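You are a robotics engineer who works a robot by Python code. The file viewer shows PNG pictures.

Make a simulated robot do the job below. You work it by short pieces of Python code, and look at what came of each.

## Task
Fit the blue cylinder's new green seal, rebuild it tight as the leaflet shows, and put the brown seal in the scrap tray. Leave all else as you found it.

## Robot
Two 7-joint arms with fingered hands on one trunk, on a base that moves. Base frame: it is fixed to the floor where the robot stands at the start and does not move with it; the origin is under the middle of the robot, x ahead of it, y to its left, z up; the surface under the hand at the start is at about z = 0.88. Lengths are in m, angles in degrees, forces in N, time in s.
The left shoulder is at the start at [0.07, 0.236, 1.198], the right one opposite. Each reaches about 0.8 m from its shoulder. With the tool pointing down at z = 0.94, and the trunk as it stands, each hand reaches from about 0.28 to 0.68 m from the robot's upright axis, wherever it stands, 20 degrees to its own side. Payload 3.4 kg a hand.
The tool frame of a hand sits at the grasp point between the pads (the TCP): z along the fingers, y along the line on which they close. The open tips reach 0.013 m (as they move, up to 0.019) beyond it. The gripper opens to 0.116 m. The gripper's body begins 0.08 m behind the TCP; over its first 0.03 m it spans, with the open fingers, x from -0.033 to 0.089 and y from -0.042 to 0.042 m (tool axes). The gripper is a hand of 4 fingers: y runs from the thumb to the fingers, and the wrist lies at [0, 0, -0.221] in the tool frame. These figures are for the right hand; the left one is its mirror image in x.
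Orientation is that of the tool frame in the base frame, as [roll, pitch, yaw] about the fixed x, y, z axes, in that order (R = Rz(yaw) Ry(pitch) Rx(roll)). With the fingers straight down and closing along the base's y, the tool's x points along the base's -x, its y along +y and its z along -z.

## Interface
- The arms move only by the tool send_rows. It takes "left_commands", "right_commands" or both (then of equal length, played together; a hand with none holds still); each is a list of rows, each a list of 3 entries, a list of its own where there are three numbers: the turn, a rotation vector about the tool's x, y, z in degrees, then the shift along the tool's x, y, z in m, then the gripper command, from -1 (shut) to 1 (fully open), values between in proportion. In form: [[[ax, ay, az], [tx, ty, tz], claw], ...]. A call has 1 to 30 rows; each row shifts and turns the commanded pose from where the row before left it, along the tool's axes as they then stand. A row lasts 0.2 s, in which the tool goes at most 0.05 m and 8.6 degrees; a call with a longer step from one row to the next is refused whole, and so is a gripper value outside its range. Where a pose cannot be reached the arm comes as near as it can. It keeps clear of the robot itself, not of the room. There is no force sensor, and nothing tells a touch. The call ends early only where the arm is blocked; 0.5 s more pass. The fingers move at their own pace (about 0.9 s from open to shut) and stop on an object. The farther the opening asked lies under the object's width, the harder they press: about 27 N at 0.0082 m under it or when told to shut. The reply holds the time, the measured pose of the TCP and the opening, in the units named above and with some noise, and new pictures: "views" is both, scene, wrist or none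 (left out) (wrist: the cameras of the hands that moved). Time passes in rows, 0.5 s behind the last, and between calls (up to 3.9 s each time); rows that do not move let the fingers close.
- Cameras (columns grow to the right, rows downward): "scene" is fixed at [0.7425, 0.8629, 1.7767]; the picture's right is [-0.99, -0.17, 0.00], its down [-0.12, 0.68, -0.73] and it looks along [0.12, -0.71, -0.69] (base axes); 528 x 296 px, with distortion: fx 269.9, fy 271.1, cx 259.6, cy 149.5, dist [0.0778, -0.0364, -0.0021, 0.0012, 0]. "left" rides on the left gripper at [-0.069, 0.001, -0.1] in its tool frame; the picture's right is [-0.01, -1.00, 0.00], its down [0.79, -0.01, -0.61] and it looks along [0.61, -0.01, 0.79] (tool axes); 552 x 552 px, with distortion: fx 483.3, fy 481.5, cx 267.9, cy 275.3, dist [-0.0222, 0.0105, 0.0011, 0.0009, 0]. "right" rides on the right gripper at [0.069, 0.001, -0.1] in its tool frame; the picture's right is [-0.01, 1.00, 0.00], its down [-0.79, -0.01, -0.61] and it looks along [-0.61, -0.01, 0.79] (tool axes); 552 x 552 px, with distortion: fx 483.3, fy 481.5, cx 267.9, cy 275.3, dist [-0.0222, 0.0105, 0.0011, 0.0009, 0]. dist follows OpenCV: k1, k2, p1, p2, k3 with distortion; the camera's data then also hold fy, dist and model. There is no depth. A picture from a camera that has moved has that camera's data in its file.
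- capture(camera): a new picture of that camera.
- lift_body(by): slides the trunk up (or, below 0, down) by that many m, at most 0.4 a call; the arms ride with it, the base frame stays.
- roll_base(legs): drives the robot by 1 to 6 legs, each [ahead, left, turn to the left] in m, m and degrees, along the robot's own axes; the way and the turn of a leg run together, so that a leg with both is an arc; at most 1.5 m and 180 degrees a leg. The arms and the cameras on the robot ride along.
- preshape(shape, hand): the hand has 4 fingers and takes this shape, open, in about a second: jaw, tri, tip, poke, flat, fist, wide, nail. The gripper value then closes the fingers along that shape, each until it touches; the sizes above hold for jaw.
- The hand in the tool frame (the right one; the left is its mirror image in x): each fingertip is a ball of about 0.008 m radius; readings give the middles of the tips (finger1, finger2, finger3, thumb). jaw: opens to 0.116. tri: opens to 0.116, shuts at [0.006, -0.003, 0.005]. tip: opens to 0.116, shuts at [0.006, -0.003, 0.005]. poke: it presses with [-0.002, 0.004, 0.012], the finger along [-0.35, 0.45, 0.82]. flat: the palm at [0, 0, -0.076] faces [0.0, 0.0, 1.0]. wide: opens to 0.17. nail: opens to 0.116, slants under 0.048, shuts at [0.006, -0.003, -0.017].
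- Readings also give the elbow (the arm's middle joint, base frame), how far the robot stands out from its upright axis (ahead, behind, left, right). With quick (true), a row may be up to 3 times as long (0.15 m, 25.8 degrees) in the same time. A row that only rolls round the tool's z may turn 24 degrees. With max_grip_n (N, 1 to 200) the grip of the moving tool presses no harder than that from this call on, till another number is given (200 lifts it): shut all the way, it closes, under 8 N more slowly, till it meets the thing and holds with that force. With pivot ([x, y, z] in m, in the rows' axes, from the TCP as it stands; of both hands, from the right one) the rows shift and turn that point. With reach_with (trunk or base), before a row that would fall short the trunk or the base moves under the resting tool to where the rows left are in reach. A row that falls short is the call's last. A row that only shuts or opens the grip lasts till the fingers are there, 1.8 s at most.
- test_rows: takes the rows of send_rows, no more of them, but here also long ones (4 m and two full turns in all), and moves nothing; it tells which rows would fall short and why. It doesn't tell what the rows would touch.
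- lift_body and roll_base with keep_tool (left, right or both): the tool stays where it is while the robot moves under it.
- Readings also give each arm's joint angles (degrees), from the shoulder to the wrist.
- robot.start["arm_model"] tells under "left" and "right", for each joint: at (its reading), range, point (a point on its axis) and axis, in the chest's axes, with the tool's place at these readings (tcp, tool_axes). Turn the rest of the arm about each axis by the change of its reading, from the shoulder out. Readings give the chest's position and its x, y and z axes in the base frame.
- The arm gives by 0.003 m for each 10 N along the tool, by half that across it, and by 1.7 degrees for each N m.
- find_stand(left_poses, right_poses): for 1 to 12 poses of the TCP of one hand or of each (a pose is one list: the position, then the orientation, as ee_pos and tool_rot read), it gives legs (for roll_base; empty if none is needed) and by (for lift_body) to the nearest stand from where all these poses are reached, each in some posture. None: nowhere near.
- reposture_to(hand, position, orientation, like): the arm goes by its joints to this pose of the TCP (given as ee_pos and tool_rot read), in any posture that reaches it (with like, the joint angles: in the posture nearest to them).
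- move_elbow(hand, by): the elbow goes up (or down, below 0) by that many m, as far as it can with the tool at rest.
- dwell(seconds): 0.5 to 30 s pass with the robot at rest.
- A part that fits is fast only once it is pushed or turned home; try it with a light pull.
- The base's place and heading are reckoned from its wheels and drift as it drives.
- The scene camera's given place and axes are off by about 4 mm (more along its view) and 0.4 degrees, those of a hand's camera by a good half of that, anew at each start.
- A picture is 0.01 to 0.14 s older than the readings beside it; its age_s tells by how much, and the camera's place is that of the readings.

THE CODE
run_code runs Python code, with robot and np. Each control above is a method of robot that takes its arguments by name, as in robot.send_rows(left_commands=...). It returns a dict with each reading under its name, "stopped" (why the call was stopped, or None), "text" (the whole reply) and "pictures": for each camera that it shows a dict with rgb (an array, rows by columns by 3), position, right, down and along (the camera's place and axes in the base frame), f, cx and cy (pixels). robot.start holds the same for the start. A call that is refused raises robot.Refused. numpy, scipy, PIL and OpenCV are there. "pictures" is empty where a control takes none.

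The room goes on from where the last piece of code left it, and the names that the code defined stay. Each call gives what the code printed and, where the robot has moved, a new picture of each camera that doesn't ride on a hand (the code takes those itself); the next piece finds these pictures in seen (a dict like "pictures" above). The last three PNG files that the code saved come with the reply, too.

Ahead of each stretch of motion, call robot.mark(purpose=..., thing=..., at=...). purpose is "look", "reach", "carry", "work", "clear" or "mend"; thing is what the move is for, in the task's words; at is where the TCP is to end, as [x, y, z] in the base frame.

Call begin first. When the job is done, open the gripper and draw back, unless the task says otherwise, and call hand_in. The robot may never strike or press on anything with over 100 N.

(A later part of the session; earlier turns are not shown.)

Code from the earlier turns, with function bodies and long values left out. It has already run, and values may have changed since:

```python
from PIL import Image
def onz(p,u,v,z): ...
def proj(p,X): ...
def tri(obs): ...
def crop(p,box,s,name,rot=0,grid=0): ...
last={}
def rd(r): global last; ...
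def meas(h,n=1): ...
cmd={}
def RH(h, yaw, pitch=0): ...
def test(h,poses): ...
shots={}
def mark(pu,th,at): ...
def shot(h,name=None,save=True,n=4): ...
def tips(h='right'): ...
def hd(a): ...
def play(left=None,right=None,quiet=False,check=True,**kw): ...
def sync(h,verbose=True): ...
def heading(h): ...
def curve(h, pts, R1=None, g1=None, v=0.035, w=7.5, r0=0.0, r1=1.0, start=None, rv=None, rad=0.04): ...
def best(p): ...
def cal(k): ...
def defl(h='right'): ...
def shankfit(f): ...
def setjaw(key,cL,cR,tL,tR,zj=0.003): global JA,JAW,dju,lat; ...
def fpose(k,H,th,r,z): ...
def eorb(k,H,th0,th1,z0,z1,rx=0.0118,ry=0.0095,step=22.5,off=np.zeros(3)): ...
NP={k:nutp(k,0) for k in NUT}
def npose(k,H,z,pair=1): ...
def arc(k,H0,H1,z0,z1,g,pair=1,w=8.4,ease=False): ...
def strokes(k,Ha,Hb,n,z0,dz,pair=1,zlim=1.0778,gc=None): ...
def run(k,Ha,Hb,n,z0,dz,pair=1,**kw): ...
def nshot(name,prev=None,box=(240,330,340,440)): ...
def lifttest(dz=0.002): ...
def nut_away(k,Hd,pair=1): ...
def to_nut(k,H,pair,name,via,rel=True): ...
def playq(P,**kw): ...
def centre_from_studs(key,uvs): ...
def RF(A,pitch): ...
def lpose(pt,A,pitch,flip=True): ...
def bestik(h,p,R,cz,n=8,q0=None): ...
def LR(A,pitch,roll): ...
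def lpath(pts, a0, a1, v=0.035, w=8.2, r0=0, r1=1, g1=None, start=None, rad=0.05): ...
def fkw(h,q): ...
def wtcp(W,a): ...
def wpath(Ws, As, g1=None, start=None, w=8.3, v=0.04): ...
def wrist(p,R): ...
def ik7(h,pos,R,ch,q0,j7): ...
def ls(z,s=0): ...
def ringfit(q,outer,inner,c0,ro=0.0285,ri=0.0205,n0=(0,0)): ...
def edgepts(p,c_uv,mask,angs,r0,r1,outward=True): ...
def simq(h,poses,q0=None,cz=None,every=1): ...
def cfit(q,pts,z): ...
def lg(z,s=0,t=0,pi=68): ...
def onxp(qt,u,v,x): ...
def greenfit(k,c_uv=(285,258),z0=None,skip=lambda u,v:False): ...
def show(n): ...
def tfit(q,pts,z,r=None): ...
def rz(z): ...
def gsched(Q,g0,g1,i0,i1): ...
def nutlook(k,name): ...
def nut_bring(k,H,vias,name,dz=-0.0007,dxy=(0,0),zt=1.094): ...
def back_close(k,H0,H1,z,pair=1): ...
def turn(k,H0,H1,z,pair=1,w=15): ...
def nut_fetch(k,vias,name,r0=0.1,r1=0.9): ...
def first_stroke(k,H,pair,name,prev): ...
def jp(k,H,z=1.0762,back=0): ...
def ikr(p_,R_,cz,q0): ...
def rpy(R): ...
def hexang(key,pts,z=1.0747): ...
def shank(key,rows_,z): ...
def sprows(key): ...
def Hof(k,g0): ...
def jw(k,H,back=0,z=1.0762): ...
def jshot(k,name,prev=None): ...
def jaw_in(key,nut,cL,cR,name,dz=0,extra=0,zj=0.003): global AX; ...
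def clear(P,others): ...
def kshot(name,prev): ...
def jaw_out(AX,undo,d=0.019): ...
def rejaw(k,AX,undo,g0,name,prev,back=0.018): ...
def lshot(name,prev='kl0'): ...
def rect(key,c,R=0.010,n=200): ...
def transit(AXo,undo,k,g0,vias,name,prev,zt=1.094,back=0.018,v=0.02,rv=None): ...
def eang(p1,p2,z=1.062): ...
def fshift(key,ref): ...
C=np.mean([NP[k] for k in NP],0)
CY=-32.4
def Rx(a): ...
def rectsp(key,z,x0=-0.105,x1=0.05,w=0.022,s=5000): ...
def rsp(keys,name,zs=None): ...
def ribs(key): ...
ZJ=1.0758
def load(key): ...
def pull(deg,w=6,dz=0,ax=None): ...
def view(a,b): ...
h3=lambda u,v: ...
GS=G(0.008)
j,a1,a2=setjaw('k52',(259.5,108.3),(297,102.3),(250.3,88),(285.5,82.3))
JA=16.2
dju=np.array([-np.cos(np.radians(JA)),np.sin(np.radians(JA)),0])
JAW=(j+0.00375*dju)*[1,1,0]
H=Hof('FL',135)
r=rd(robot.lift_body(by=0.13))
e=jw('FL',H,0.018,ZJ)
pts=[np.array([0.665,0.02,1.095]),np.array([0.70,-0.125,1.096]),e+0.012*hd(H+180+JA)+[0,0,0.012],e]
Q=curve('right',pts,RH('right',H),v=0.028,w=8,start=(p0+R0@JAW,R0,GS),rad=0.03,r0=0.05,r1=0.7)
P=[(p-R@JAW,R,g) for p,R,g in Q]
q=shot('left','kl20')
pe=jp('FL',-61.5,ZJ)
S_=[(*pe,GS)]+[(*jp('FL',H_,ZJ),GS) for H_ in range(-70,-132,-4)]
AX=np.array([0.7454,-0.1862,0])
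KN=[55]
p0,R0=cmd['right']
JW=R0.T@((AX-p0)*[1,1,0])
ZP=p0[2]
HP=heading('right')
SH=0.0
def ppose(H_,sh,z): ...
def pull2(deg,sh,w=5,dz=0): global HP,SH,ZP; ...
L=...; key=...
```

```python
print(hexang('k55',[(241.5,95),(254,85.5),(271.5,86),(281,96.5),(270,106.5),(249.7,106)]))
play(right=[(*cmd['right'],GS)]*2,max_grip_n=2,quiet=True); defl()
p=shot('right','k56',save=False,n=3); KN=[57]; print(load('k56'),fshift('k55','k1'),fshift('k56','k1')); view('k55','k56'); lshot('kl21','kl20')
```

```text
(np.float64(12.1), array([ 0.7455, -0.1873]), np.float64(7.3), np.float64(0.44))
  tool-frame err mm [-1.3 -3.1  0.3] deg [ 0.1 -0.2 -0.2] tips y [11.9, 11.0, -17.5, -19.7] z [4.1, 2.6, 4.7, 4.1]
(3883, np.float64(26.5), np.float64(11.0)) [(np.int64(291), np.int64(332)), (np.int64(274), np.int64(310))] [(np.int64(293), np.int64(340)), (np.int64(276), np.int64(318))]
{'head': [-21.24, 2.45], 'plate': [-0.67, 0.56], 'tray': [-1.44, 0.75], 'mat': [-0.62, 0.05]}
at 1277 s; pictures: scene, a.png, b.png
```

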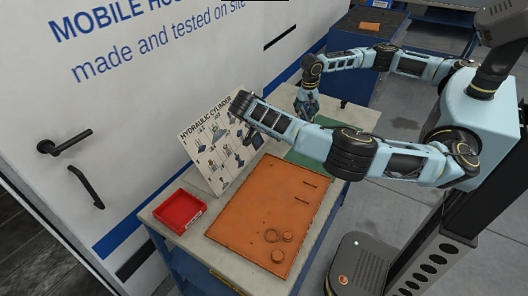

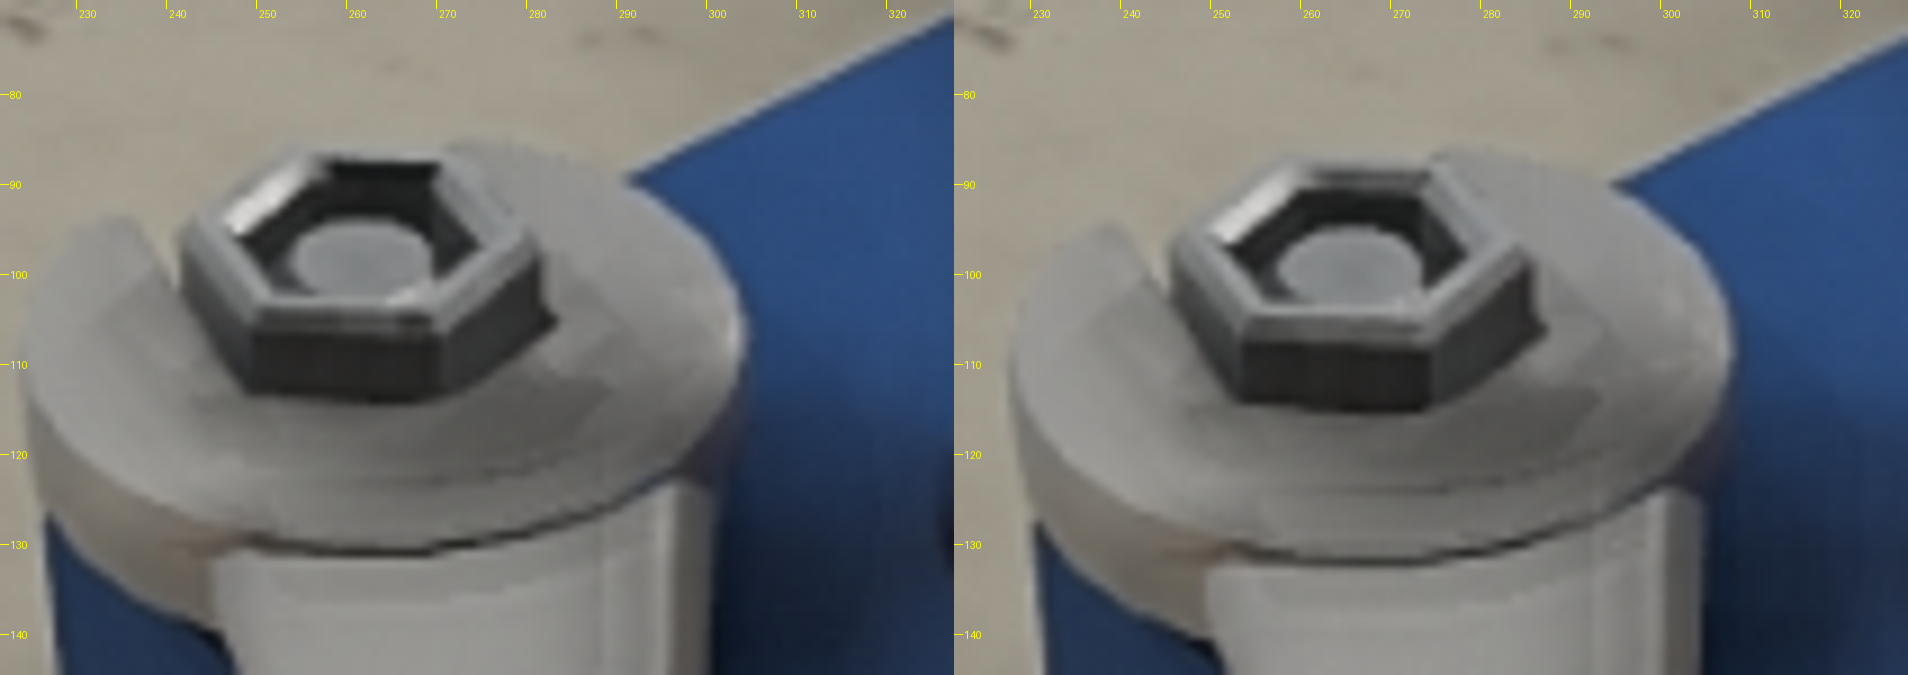

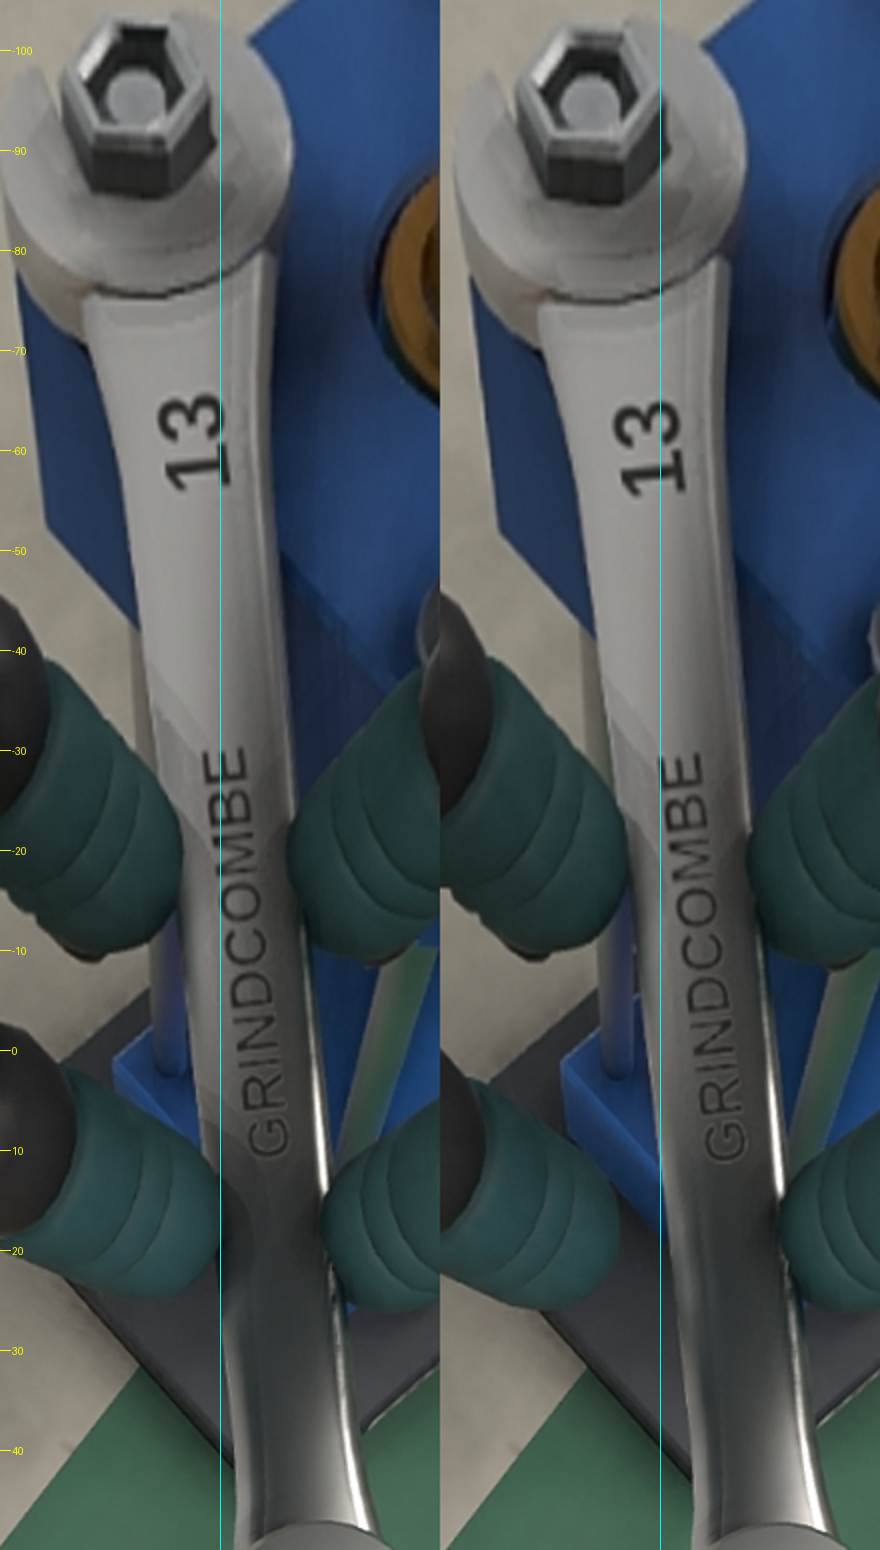

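```python
mark('clear','fourth nut',ppose(-65,0,ZP)[0])
key,L=pull2(-5.5,0.0003,w=1.4,dz=-0.0005); print(fshift(key,'k1')); view('k56',key)
```

```text
k57 H -69.0 sh 0.3 load (1133, np.float64(5.5), np.float64(6.0)) arm [0.8 1.2 0.3] tips z [3.7, 4.3, 4.8, 5.0]
[(np.int64(268), np.int64(323)), (np.int64(271), np.int64(313))]
at 1278 s; pictures: scene, a.png, b.png
```

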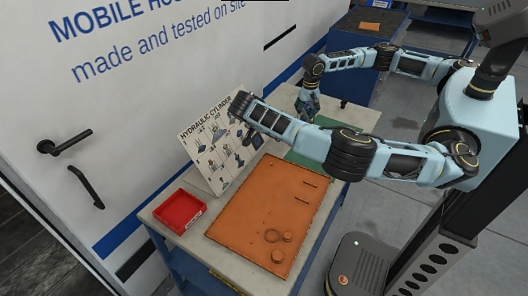

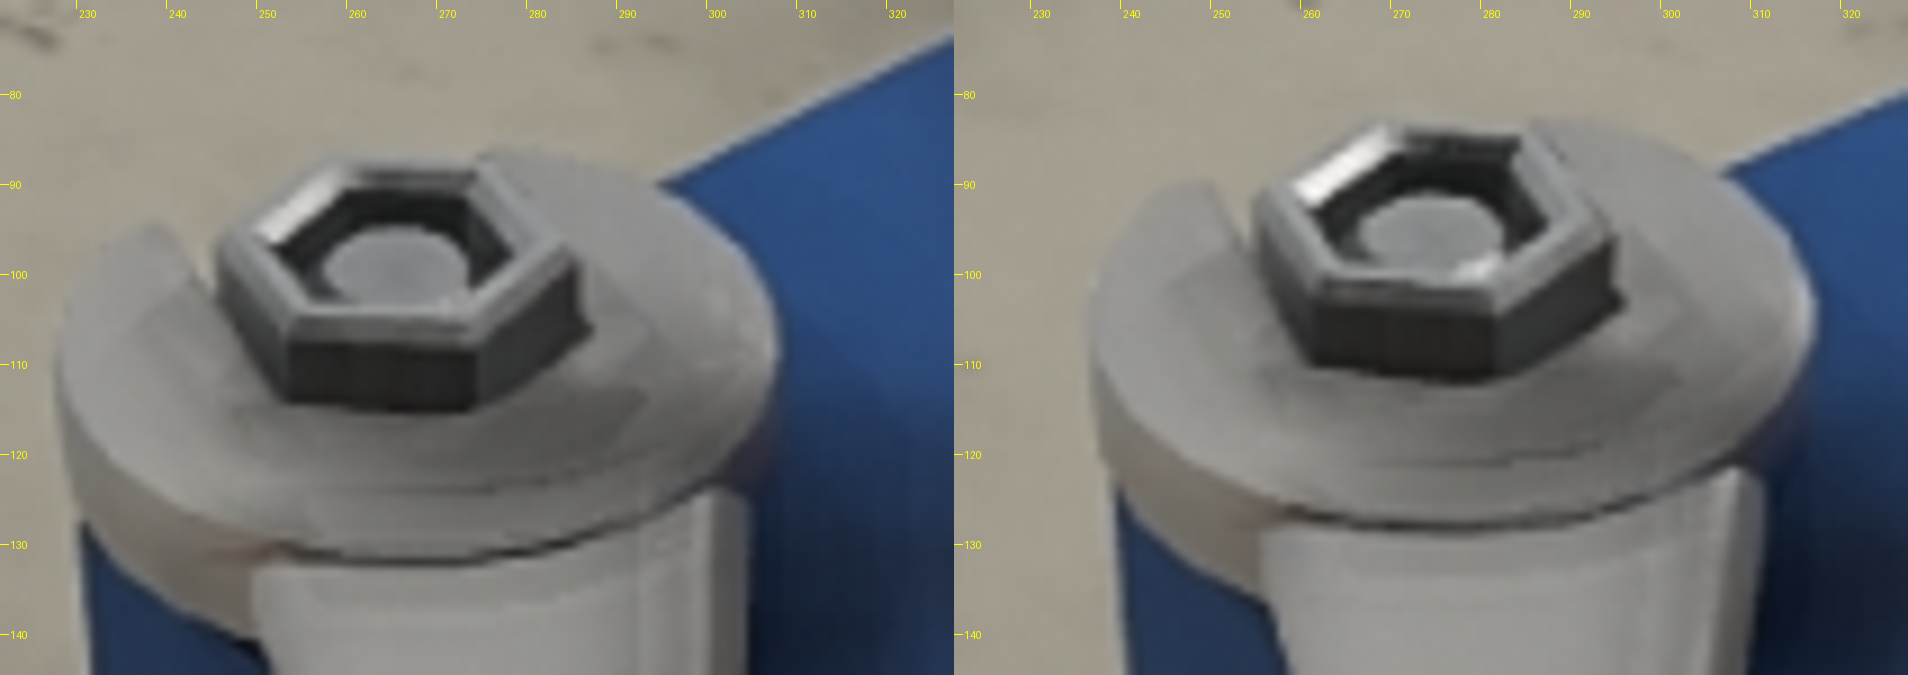

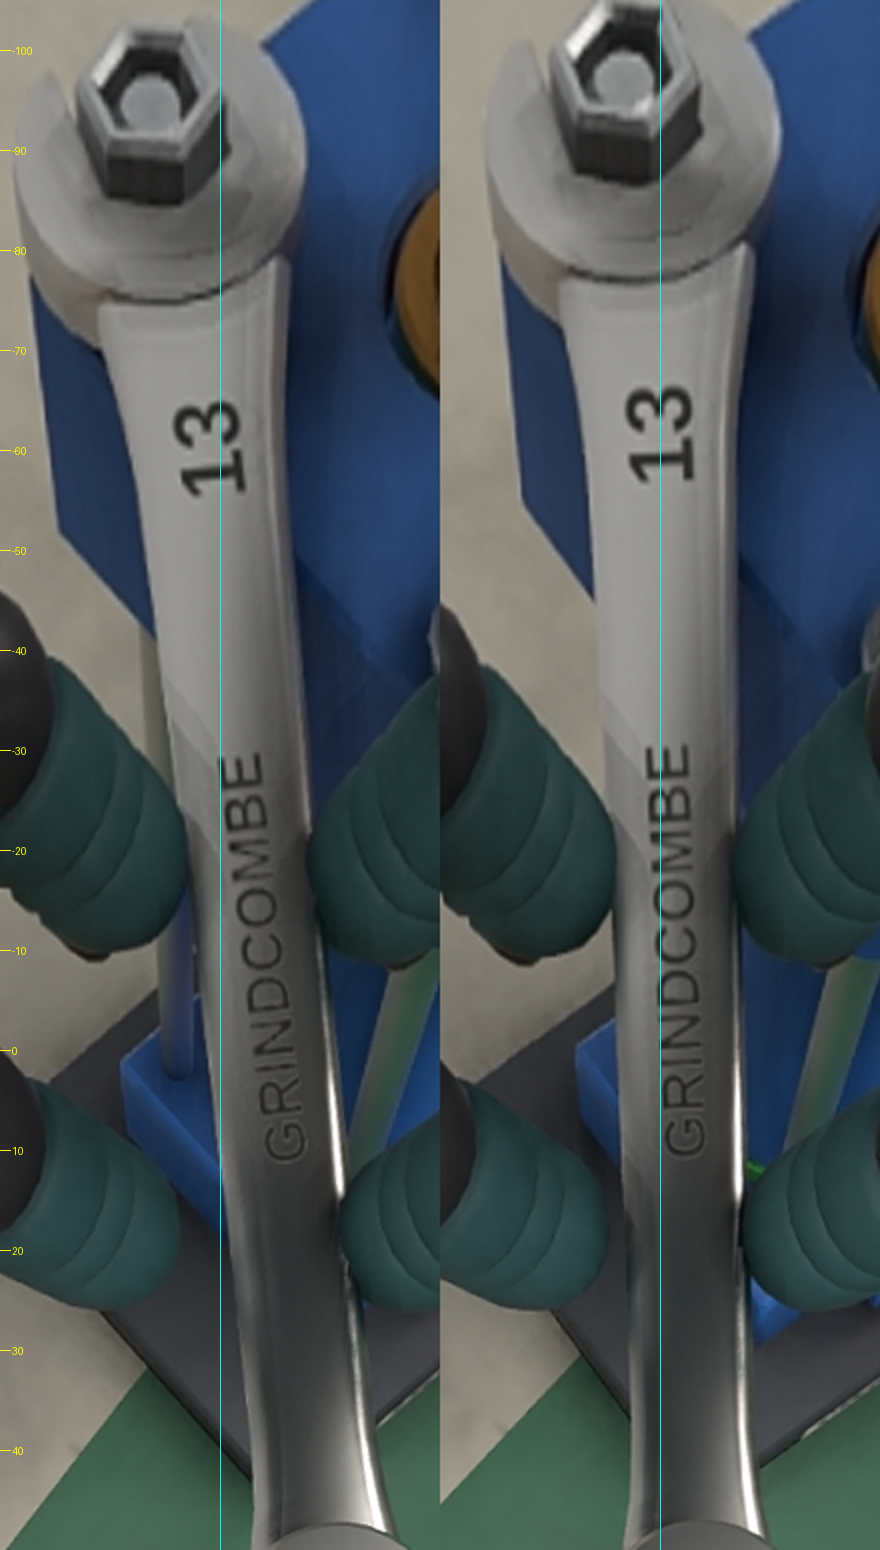

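```python
P=[(*ppose(HP+d,0.0002,ZP),GS) for d in (0.5,1.0)]; play(right=P,quiet=True,max_grip_n=2); HP+=1.0; SH=0.0002
play(right=[(*cmd['right'],GS)],quiet=True,max_grip_n=5)
k0_=key; key,L=pull2(-2.2,0.0,w=1.1); print(fshift(key,'k1')); view('k54',key)
```

```text
k58 H -65.8 sh 0.0 load (-33, np.float64(-1.5), np.float64(1.5)) arm [-0.3  1.  -0. ] tips z [4.4, 4.7, 4.6, 4.0]
[(np.int64(271), np.int64(306)), (np.int64(274), np.int64(301))]
at 1281 s; pictures: scene, a.png, b.png
```

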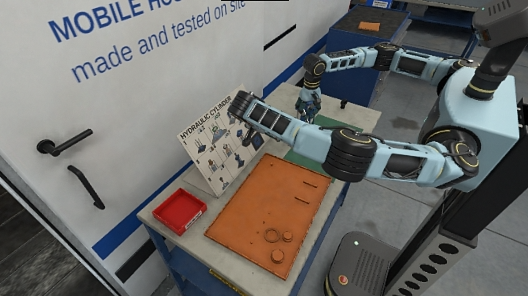

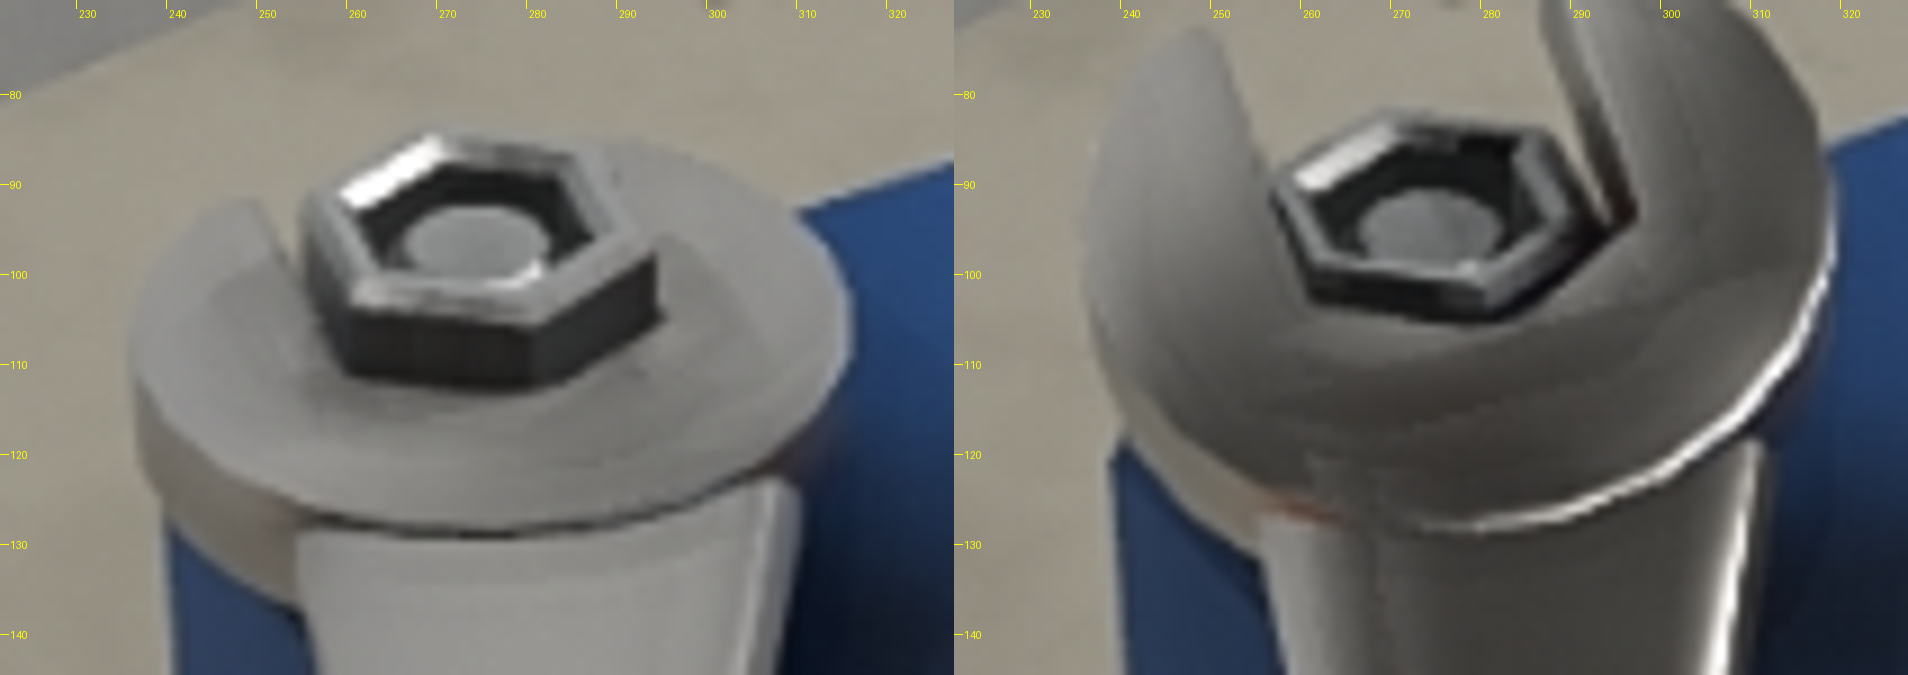

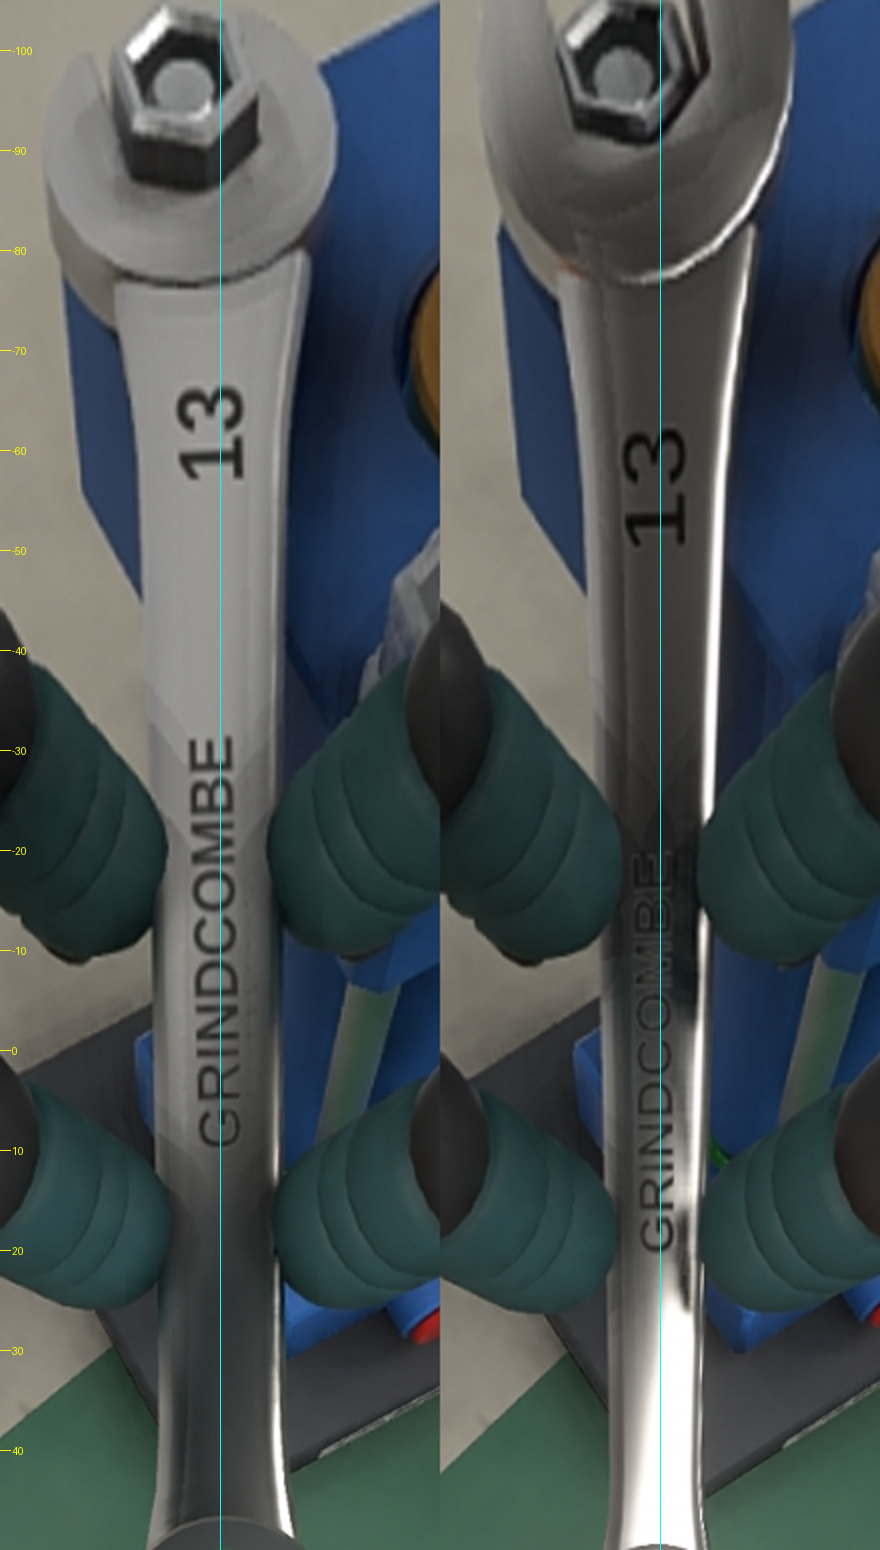

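```python
import linecache
pl=shot('left','ml0',n=8); pl['aim']=cmd['left']
pr=shot('right','mr0',n=8); pr['aim']=cmd['right']
ps=shot('scene','ms0',n=10,save=False)
crop(ps,(200,40,330,140),8,'ms0c.png',rot=180)
print(meas('right')[0], cmd['right'][0], heading('right') if 'heading' in globals() else None); tips('right')
print(last['right_gripper_opening'] if 'right_gripper_opening' in last else [k for k in last])
```

```text
[ 0.7054 -0.1043  1.0749] [ 0.70435582 -0.10443345  1.07487501] -65.78708861499143
[[0.0192, 0.0114, 0.0044], [-0.0192, 0.0122, 0.0047], [-0.0189, -0.0122, 0.0046], [0.0185, -0.0122, 0.004]]
['stopped', 'text', 'time_s', 'left_ee_pos', 'left_tool_rot', 'left_grip_width', 'left_shape', 'left_fingertips', 'left_joint angles', 'left_elbow', 'right_ee_pos', 'right_tool_rot', 'right_grip_width', 'right_shape', 'right_fingertips', 'right_joint angles', 'right_elbow', "right joints allow a turn about the tool's z of", 'trunk travel left (down, up)', 'robot x, y, heading', 'stands out', 'chest position', 'chest axes', 'pictures']
at 1281 s; pictures: ml0.png, mr0.png, ms0c.png
```

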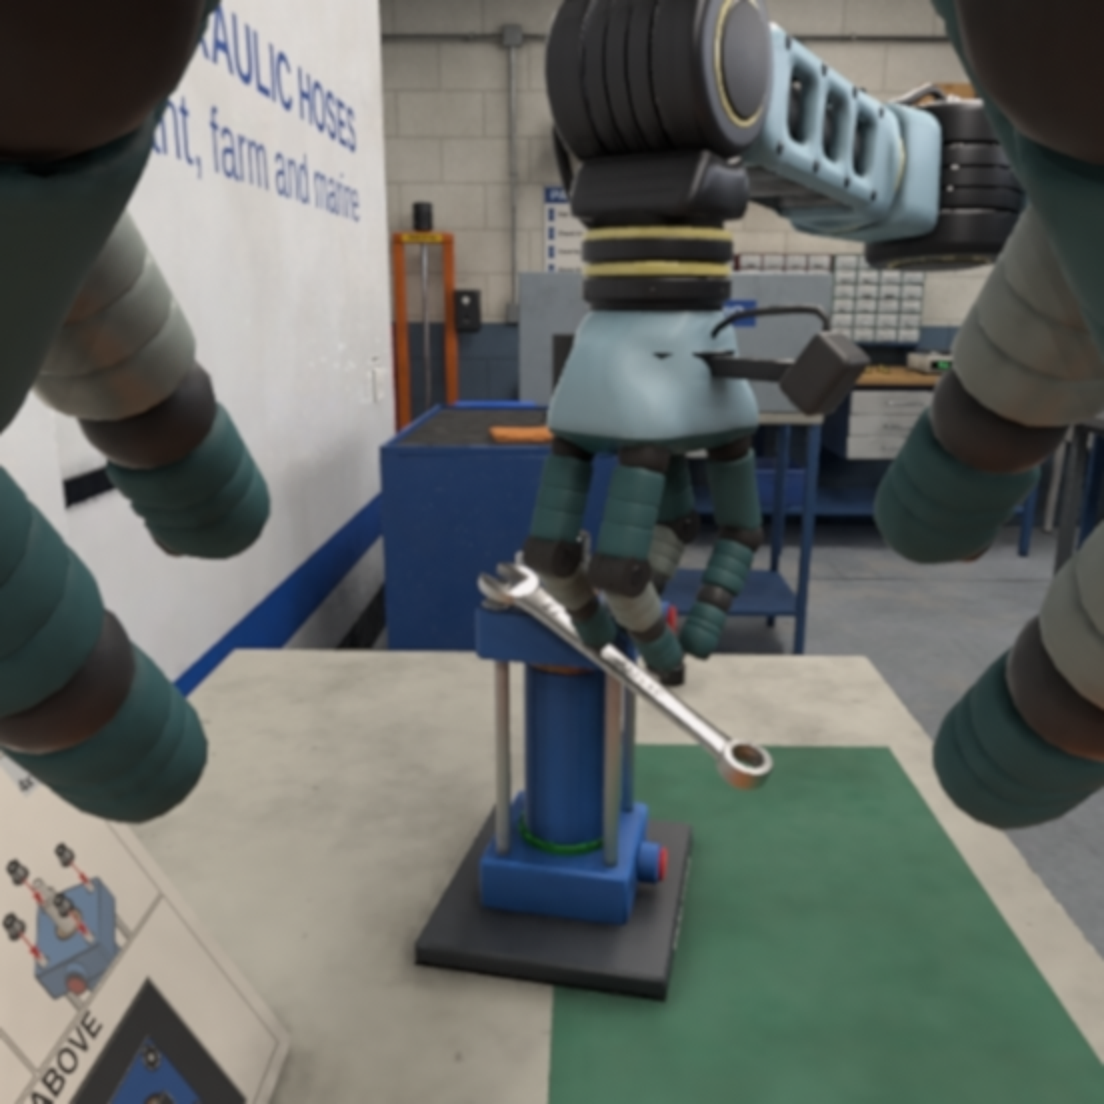

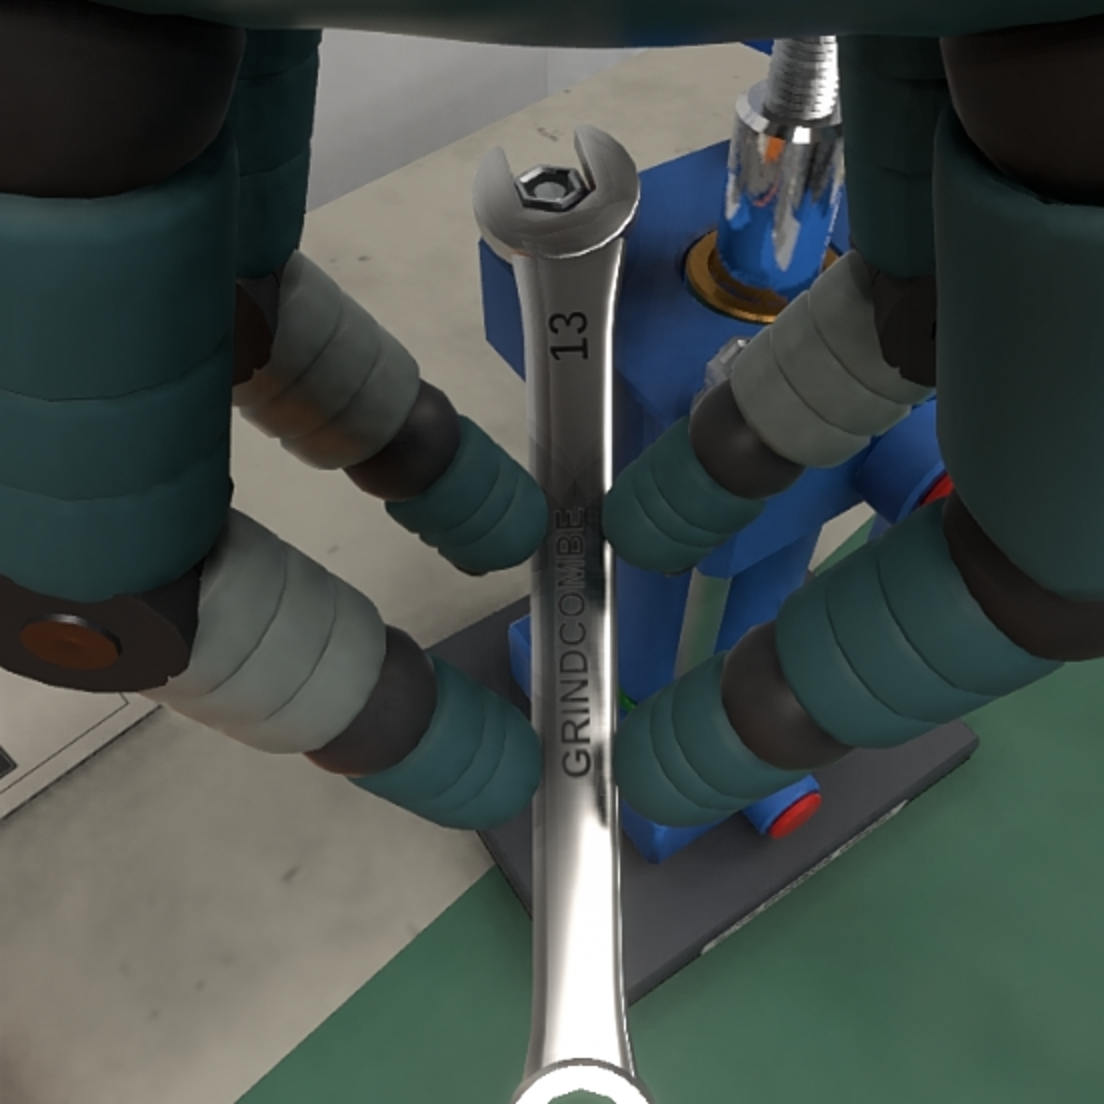

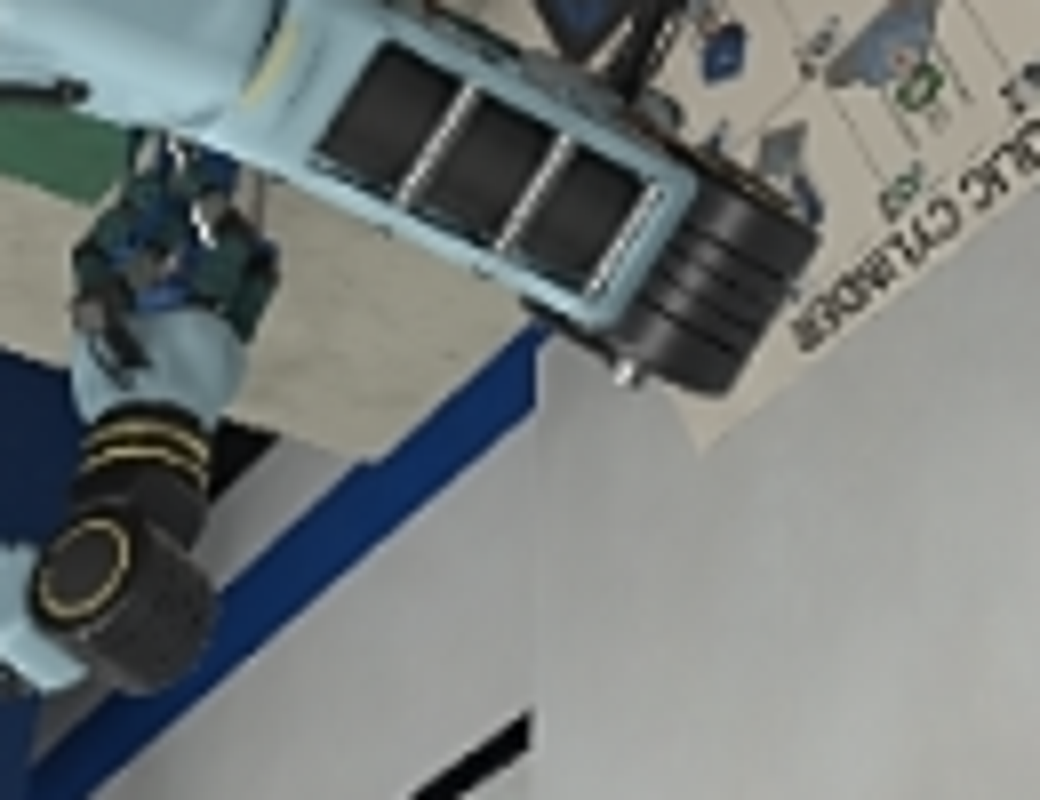

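```python
crop(pl,(225,265,400,405),6,'a.png',grid=10)
crop(pr,(225,50,335,150),8,'b.png',grid=10)
crop(pr,(235,470,345,552),8,'c.png',grid=10)
print(NP, C, CY, JAW, JW, JA, dju)
print(last['left_joint angles'], last['right_joint angles'], last['chest position'])
```

```text
{'NL': array([ 0.6962, -0.1548,  0.    ]), 'NR': array([ 0.666 , -0.2038,  0.    ]), 'FR': array([ 0.71385301, -0.2341787 ,  0.        ]), 'FL': array([ 0.7447, -0.185 ,  0.    ])} [ 0.70543539 -0.19498937  0.        ] -32.4 [-0.09208623  0.00332091  0.        ] [-9.14067568e-02  3.89863385e-03 -4.48635946e-05] 16.2 [-0.96029369  0.27899111  0.        ]
[116.3, 44.3, -123.9, 65.8, -29.2, 76.6, 8.3] [87.3, 19.0, -84.5, 74.6, 86.2, -93.8, 10.2] [0.2299, 0.1476, 1.2907]
at 1281 s; pictures: a.png, b.png, c.png
```

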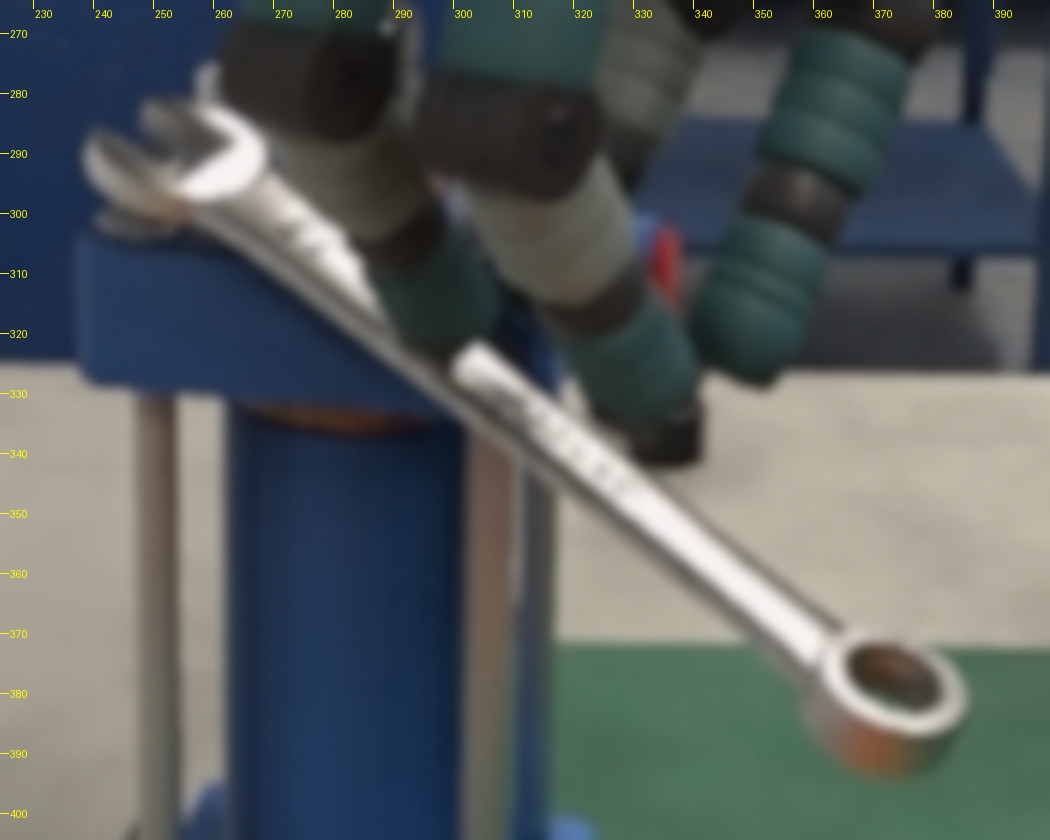

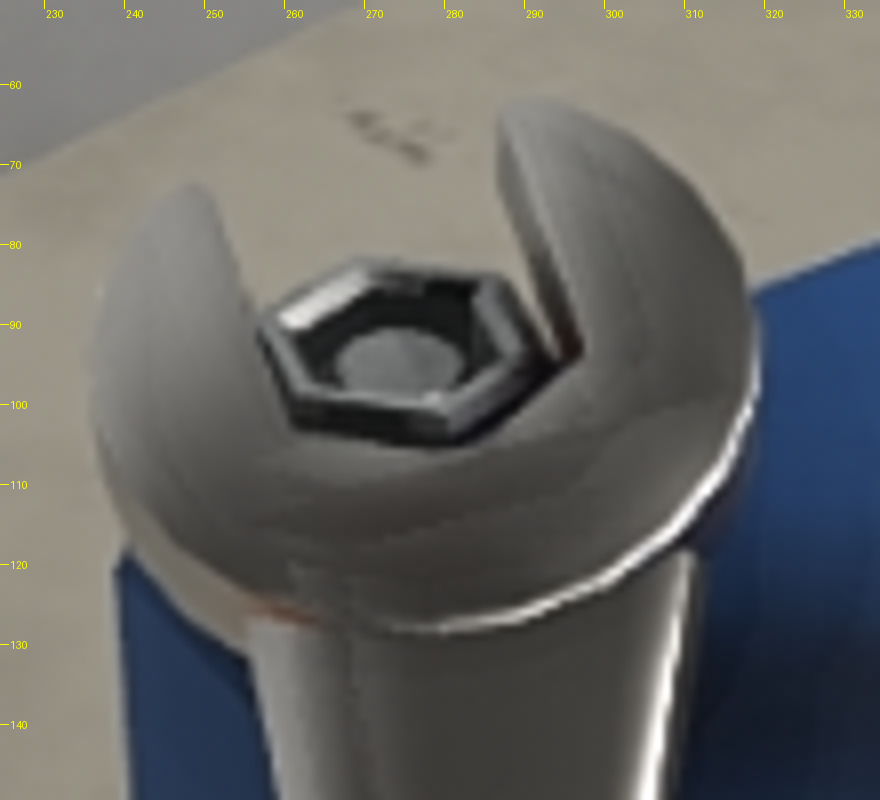

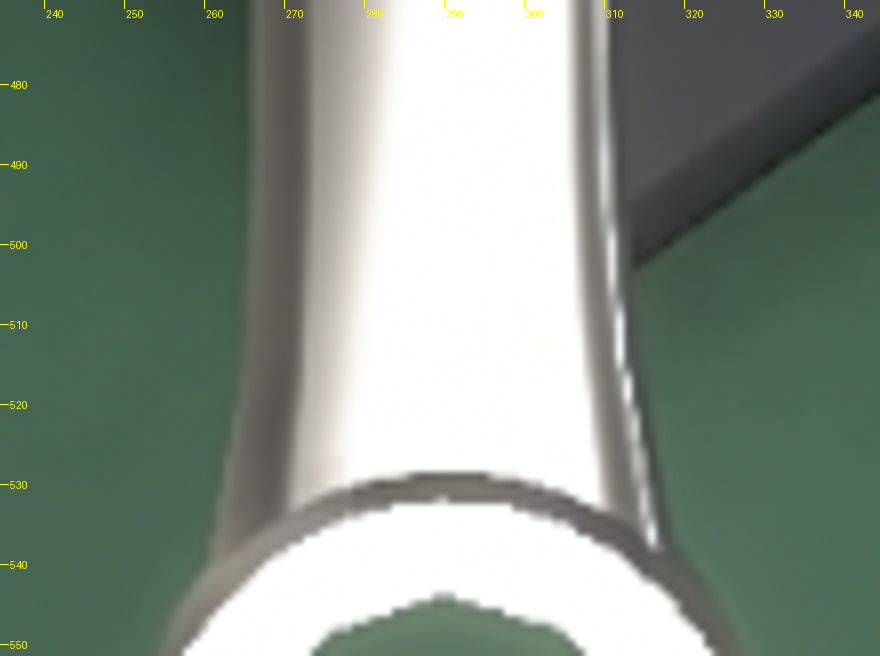

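```python
L=cal('ml0'); Rr=cal('mr0')
ring,e=tri([(L,373,378),(Rr,290.5,568)]); print('ring top',ring,e)
tl,e=tri([(L,240,286),(Rr,248,73)]); print('left tip',tl,e)
tr,e=tri([(L,249,281.5),(Rr,288,63)]); print('right tip',tr,e)
print('nut top by z', onz(Rr,274,92.5,1.0747), proj(L,NP['FL']+[0,0,1.0747]), proj(L,NP['FL']+[0,0,1.062]))
t,R=best(shots['mr0'])
print('ring in tool',R.T@(ring-t)); print('tips in tool',R.T@(tl-t),R.T@(tr-t))
print([proj(L,t+R@np.array(x))[0].round(1) for x in last['right_fingertips']])
j=(tl+tr)/2; d=j-ring; print(np.linalg.norm(d),np.degrees(np.arctan2(d[1],d[0])),np.degrees(np.arcsin(d[2]/np.linalg.norm(d))))
for k in ['k58','k57','k56']:
    if k in shots: print(k, shots[k].get('age_s'), shots[k]['tcp'])
a=shots['k58']['rgb'].astype(float); b=pr['rgb'].astype(float)
Image.fromarray(np.clip(128+3*(a-b),0,255).astype(np.uint8)).resize((1104,1104)).save('d.png')
```

```text
ring top [ 0.6826     -0.05634809  1.0301384 ] [array([-0.4, -0.1]), array([0.7, 1.3])]
left tip [ 0.75719704 -0.18843665  1.08016169] [array([0.7, 1.2]), array([-0.9, -4.2])]
right tip [ 0.74528569 -0.1975079   1.08168388] [array([0.5, 0.9]), array([-0.6, -3.2])]
nut top by z [ 0.74574598 -0.18651157  1.0747    ] [[253.80954528 292.21914078]] [[253.94196303 304.28206184]]
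ring in tool [ 0.0525315  -0.00036674  0.04470174]
tips in tool [-0.09851727  0.01346989 -0.00537072] [-0.1019108  -0.00111517 -0.00686899]
[array([333.8, 325.7]), array([299.6, 315.4]), array([318. , 309.3]), array([350.4, 318.4])]
0.16111132470911663 -63.32458295793994 18.37367424470666
k58 0.048 [ 0.7054 -0.1043  1.0749]
k57 0.018 [ 0.7101 -0.101   1.0746]
k56 0.037 [ 0.715  -0.1011  1.0751]
at 1281 s; pictures: d.png
```

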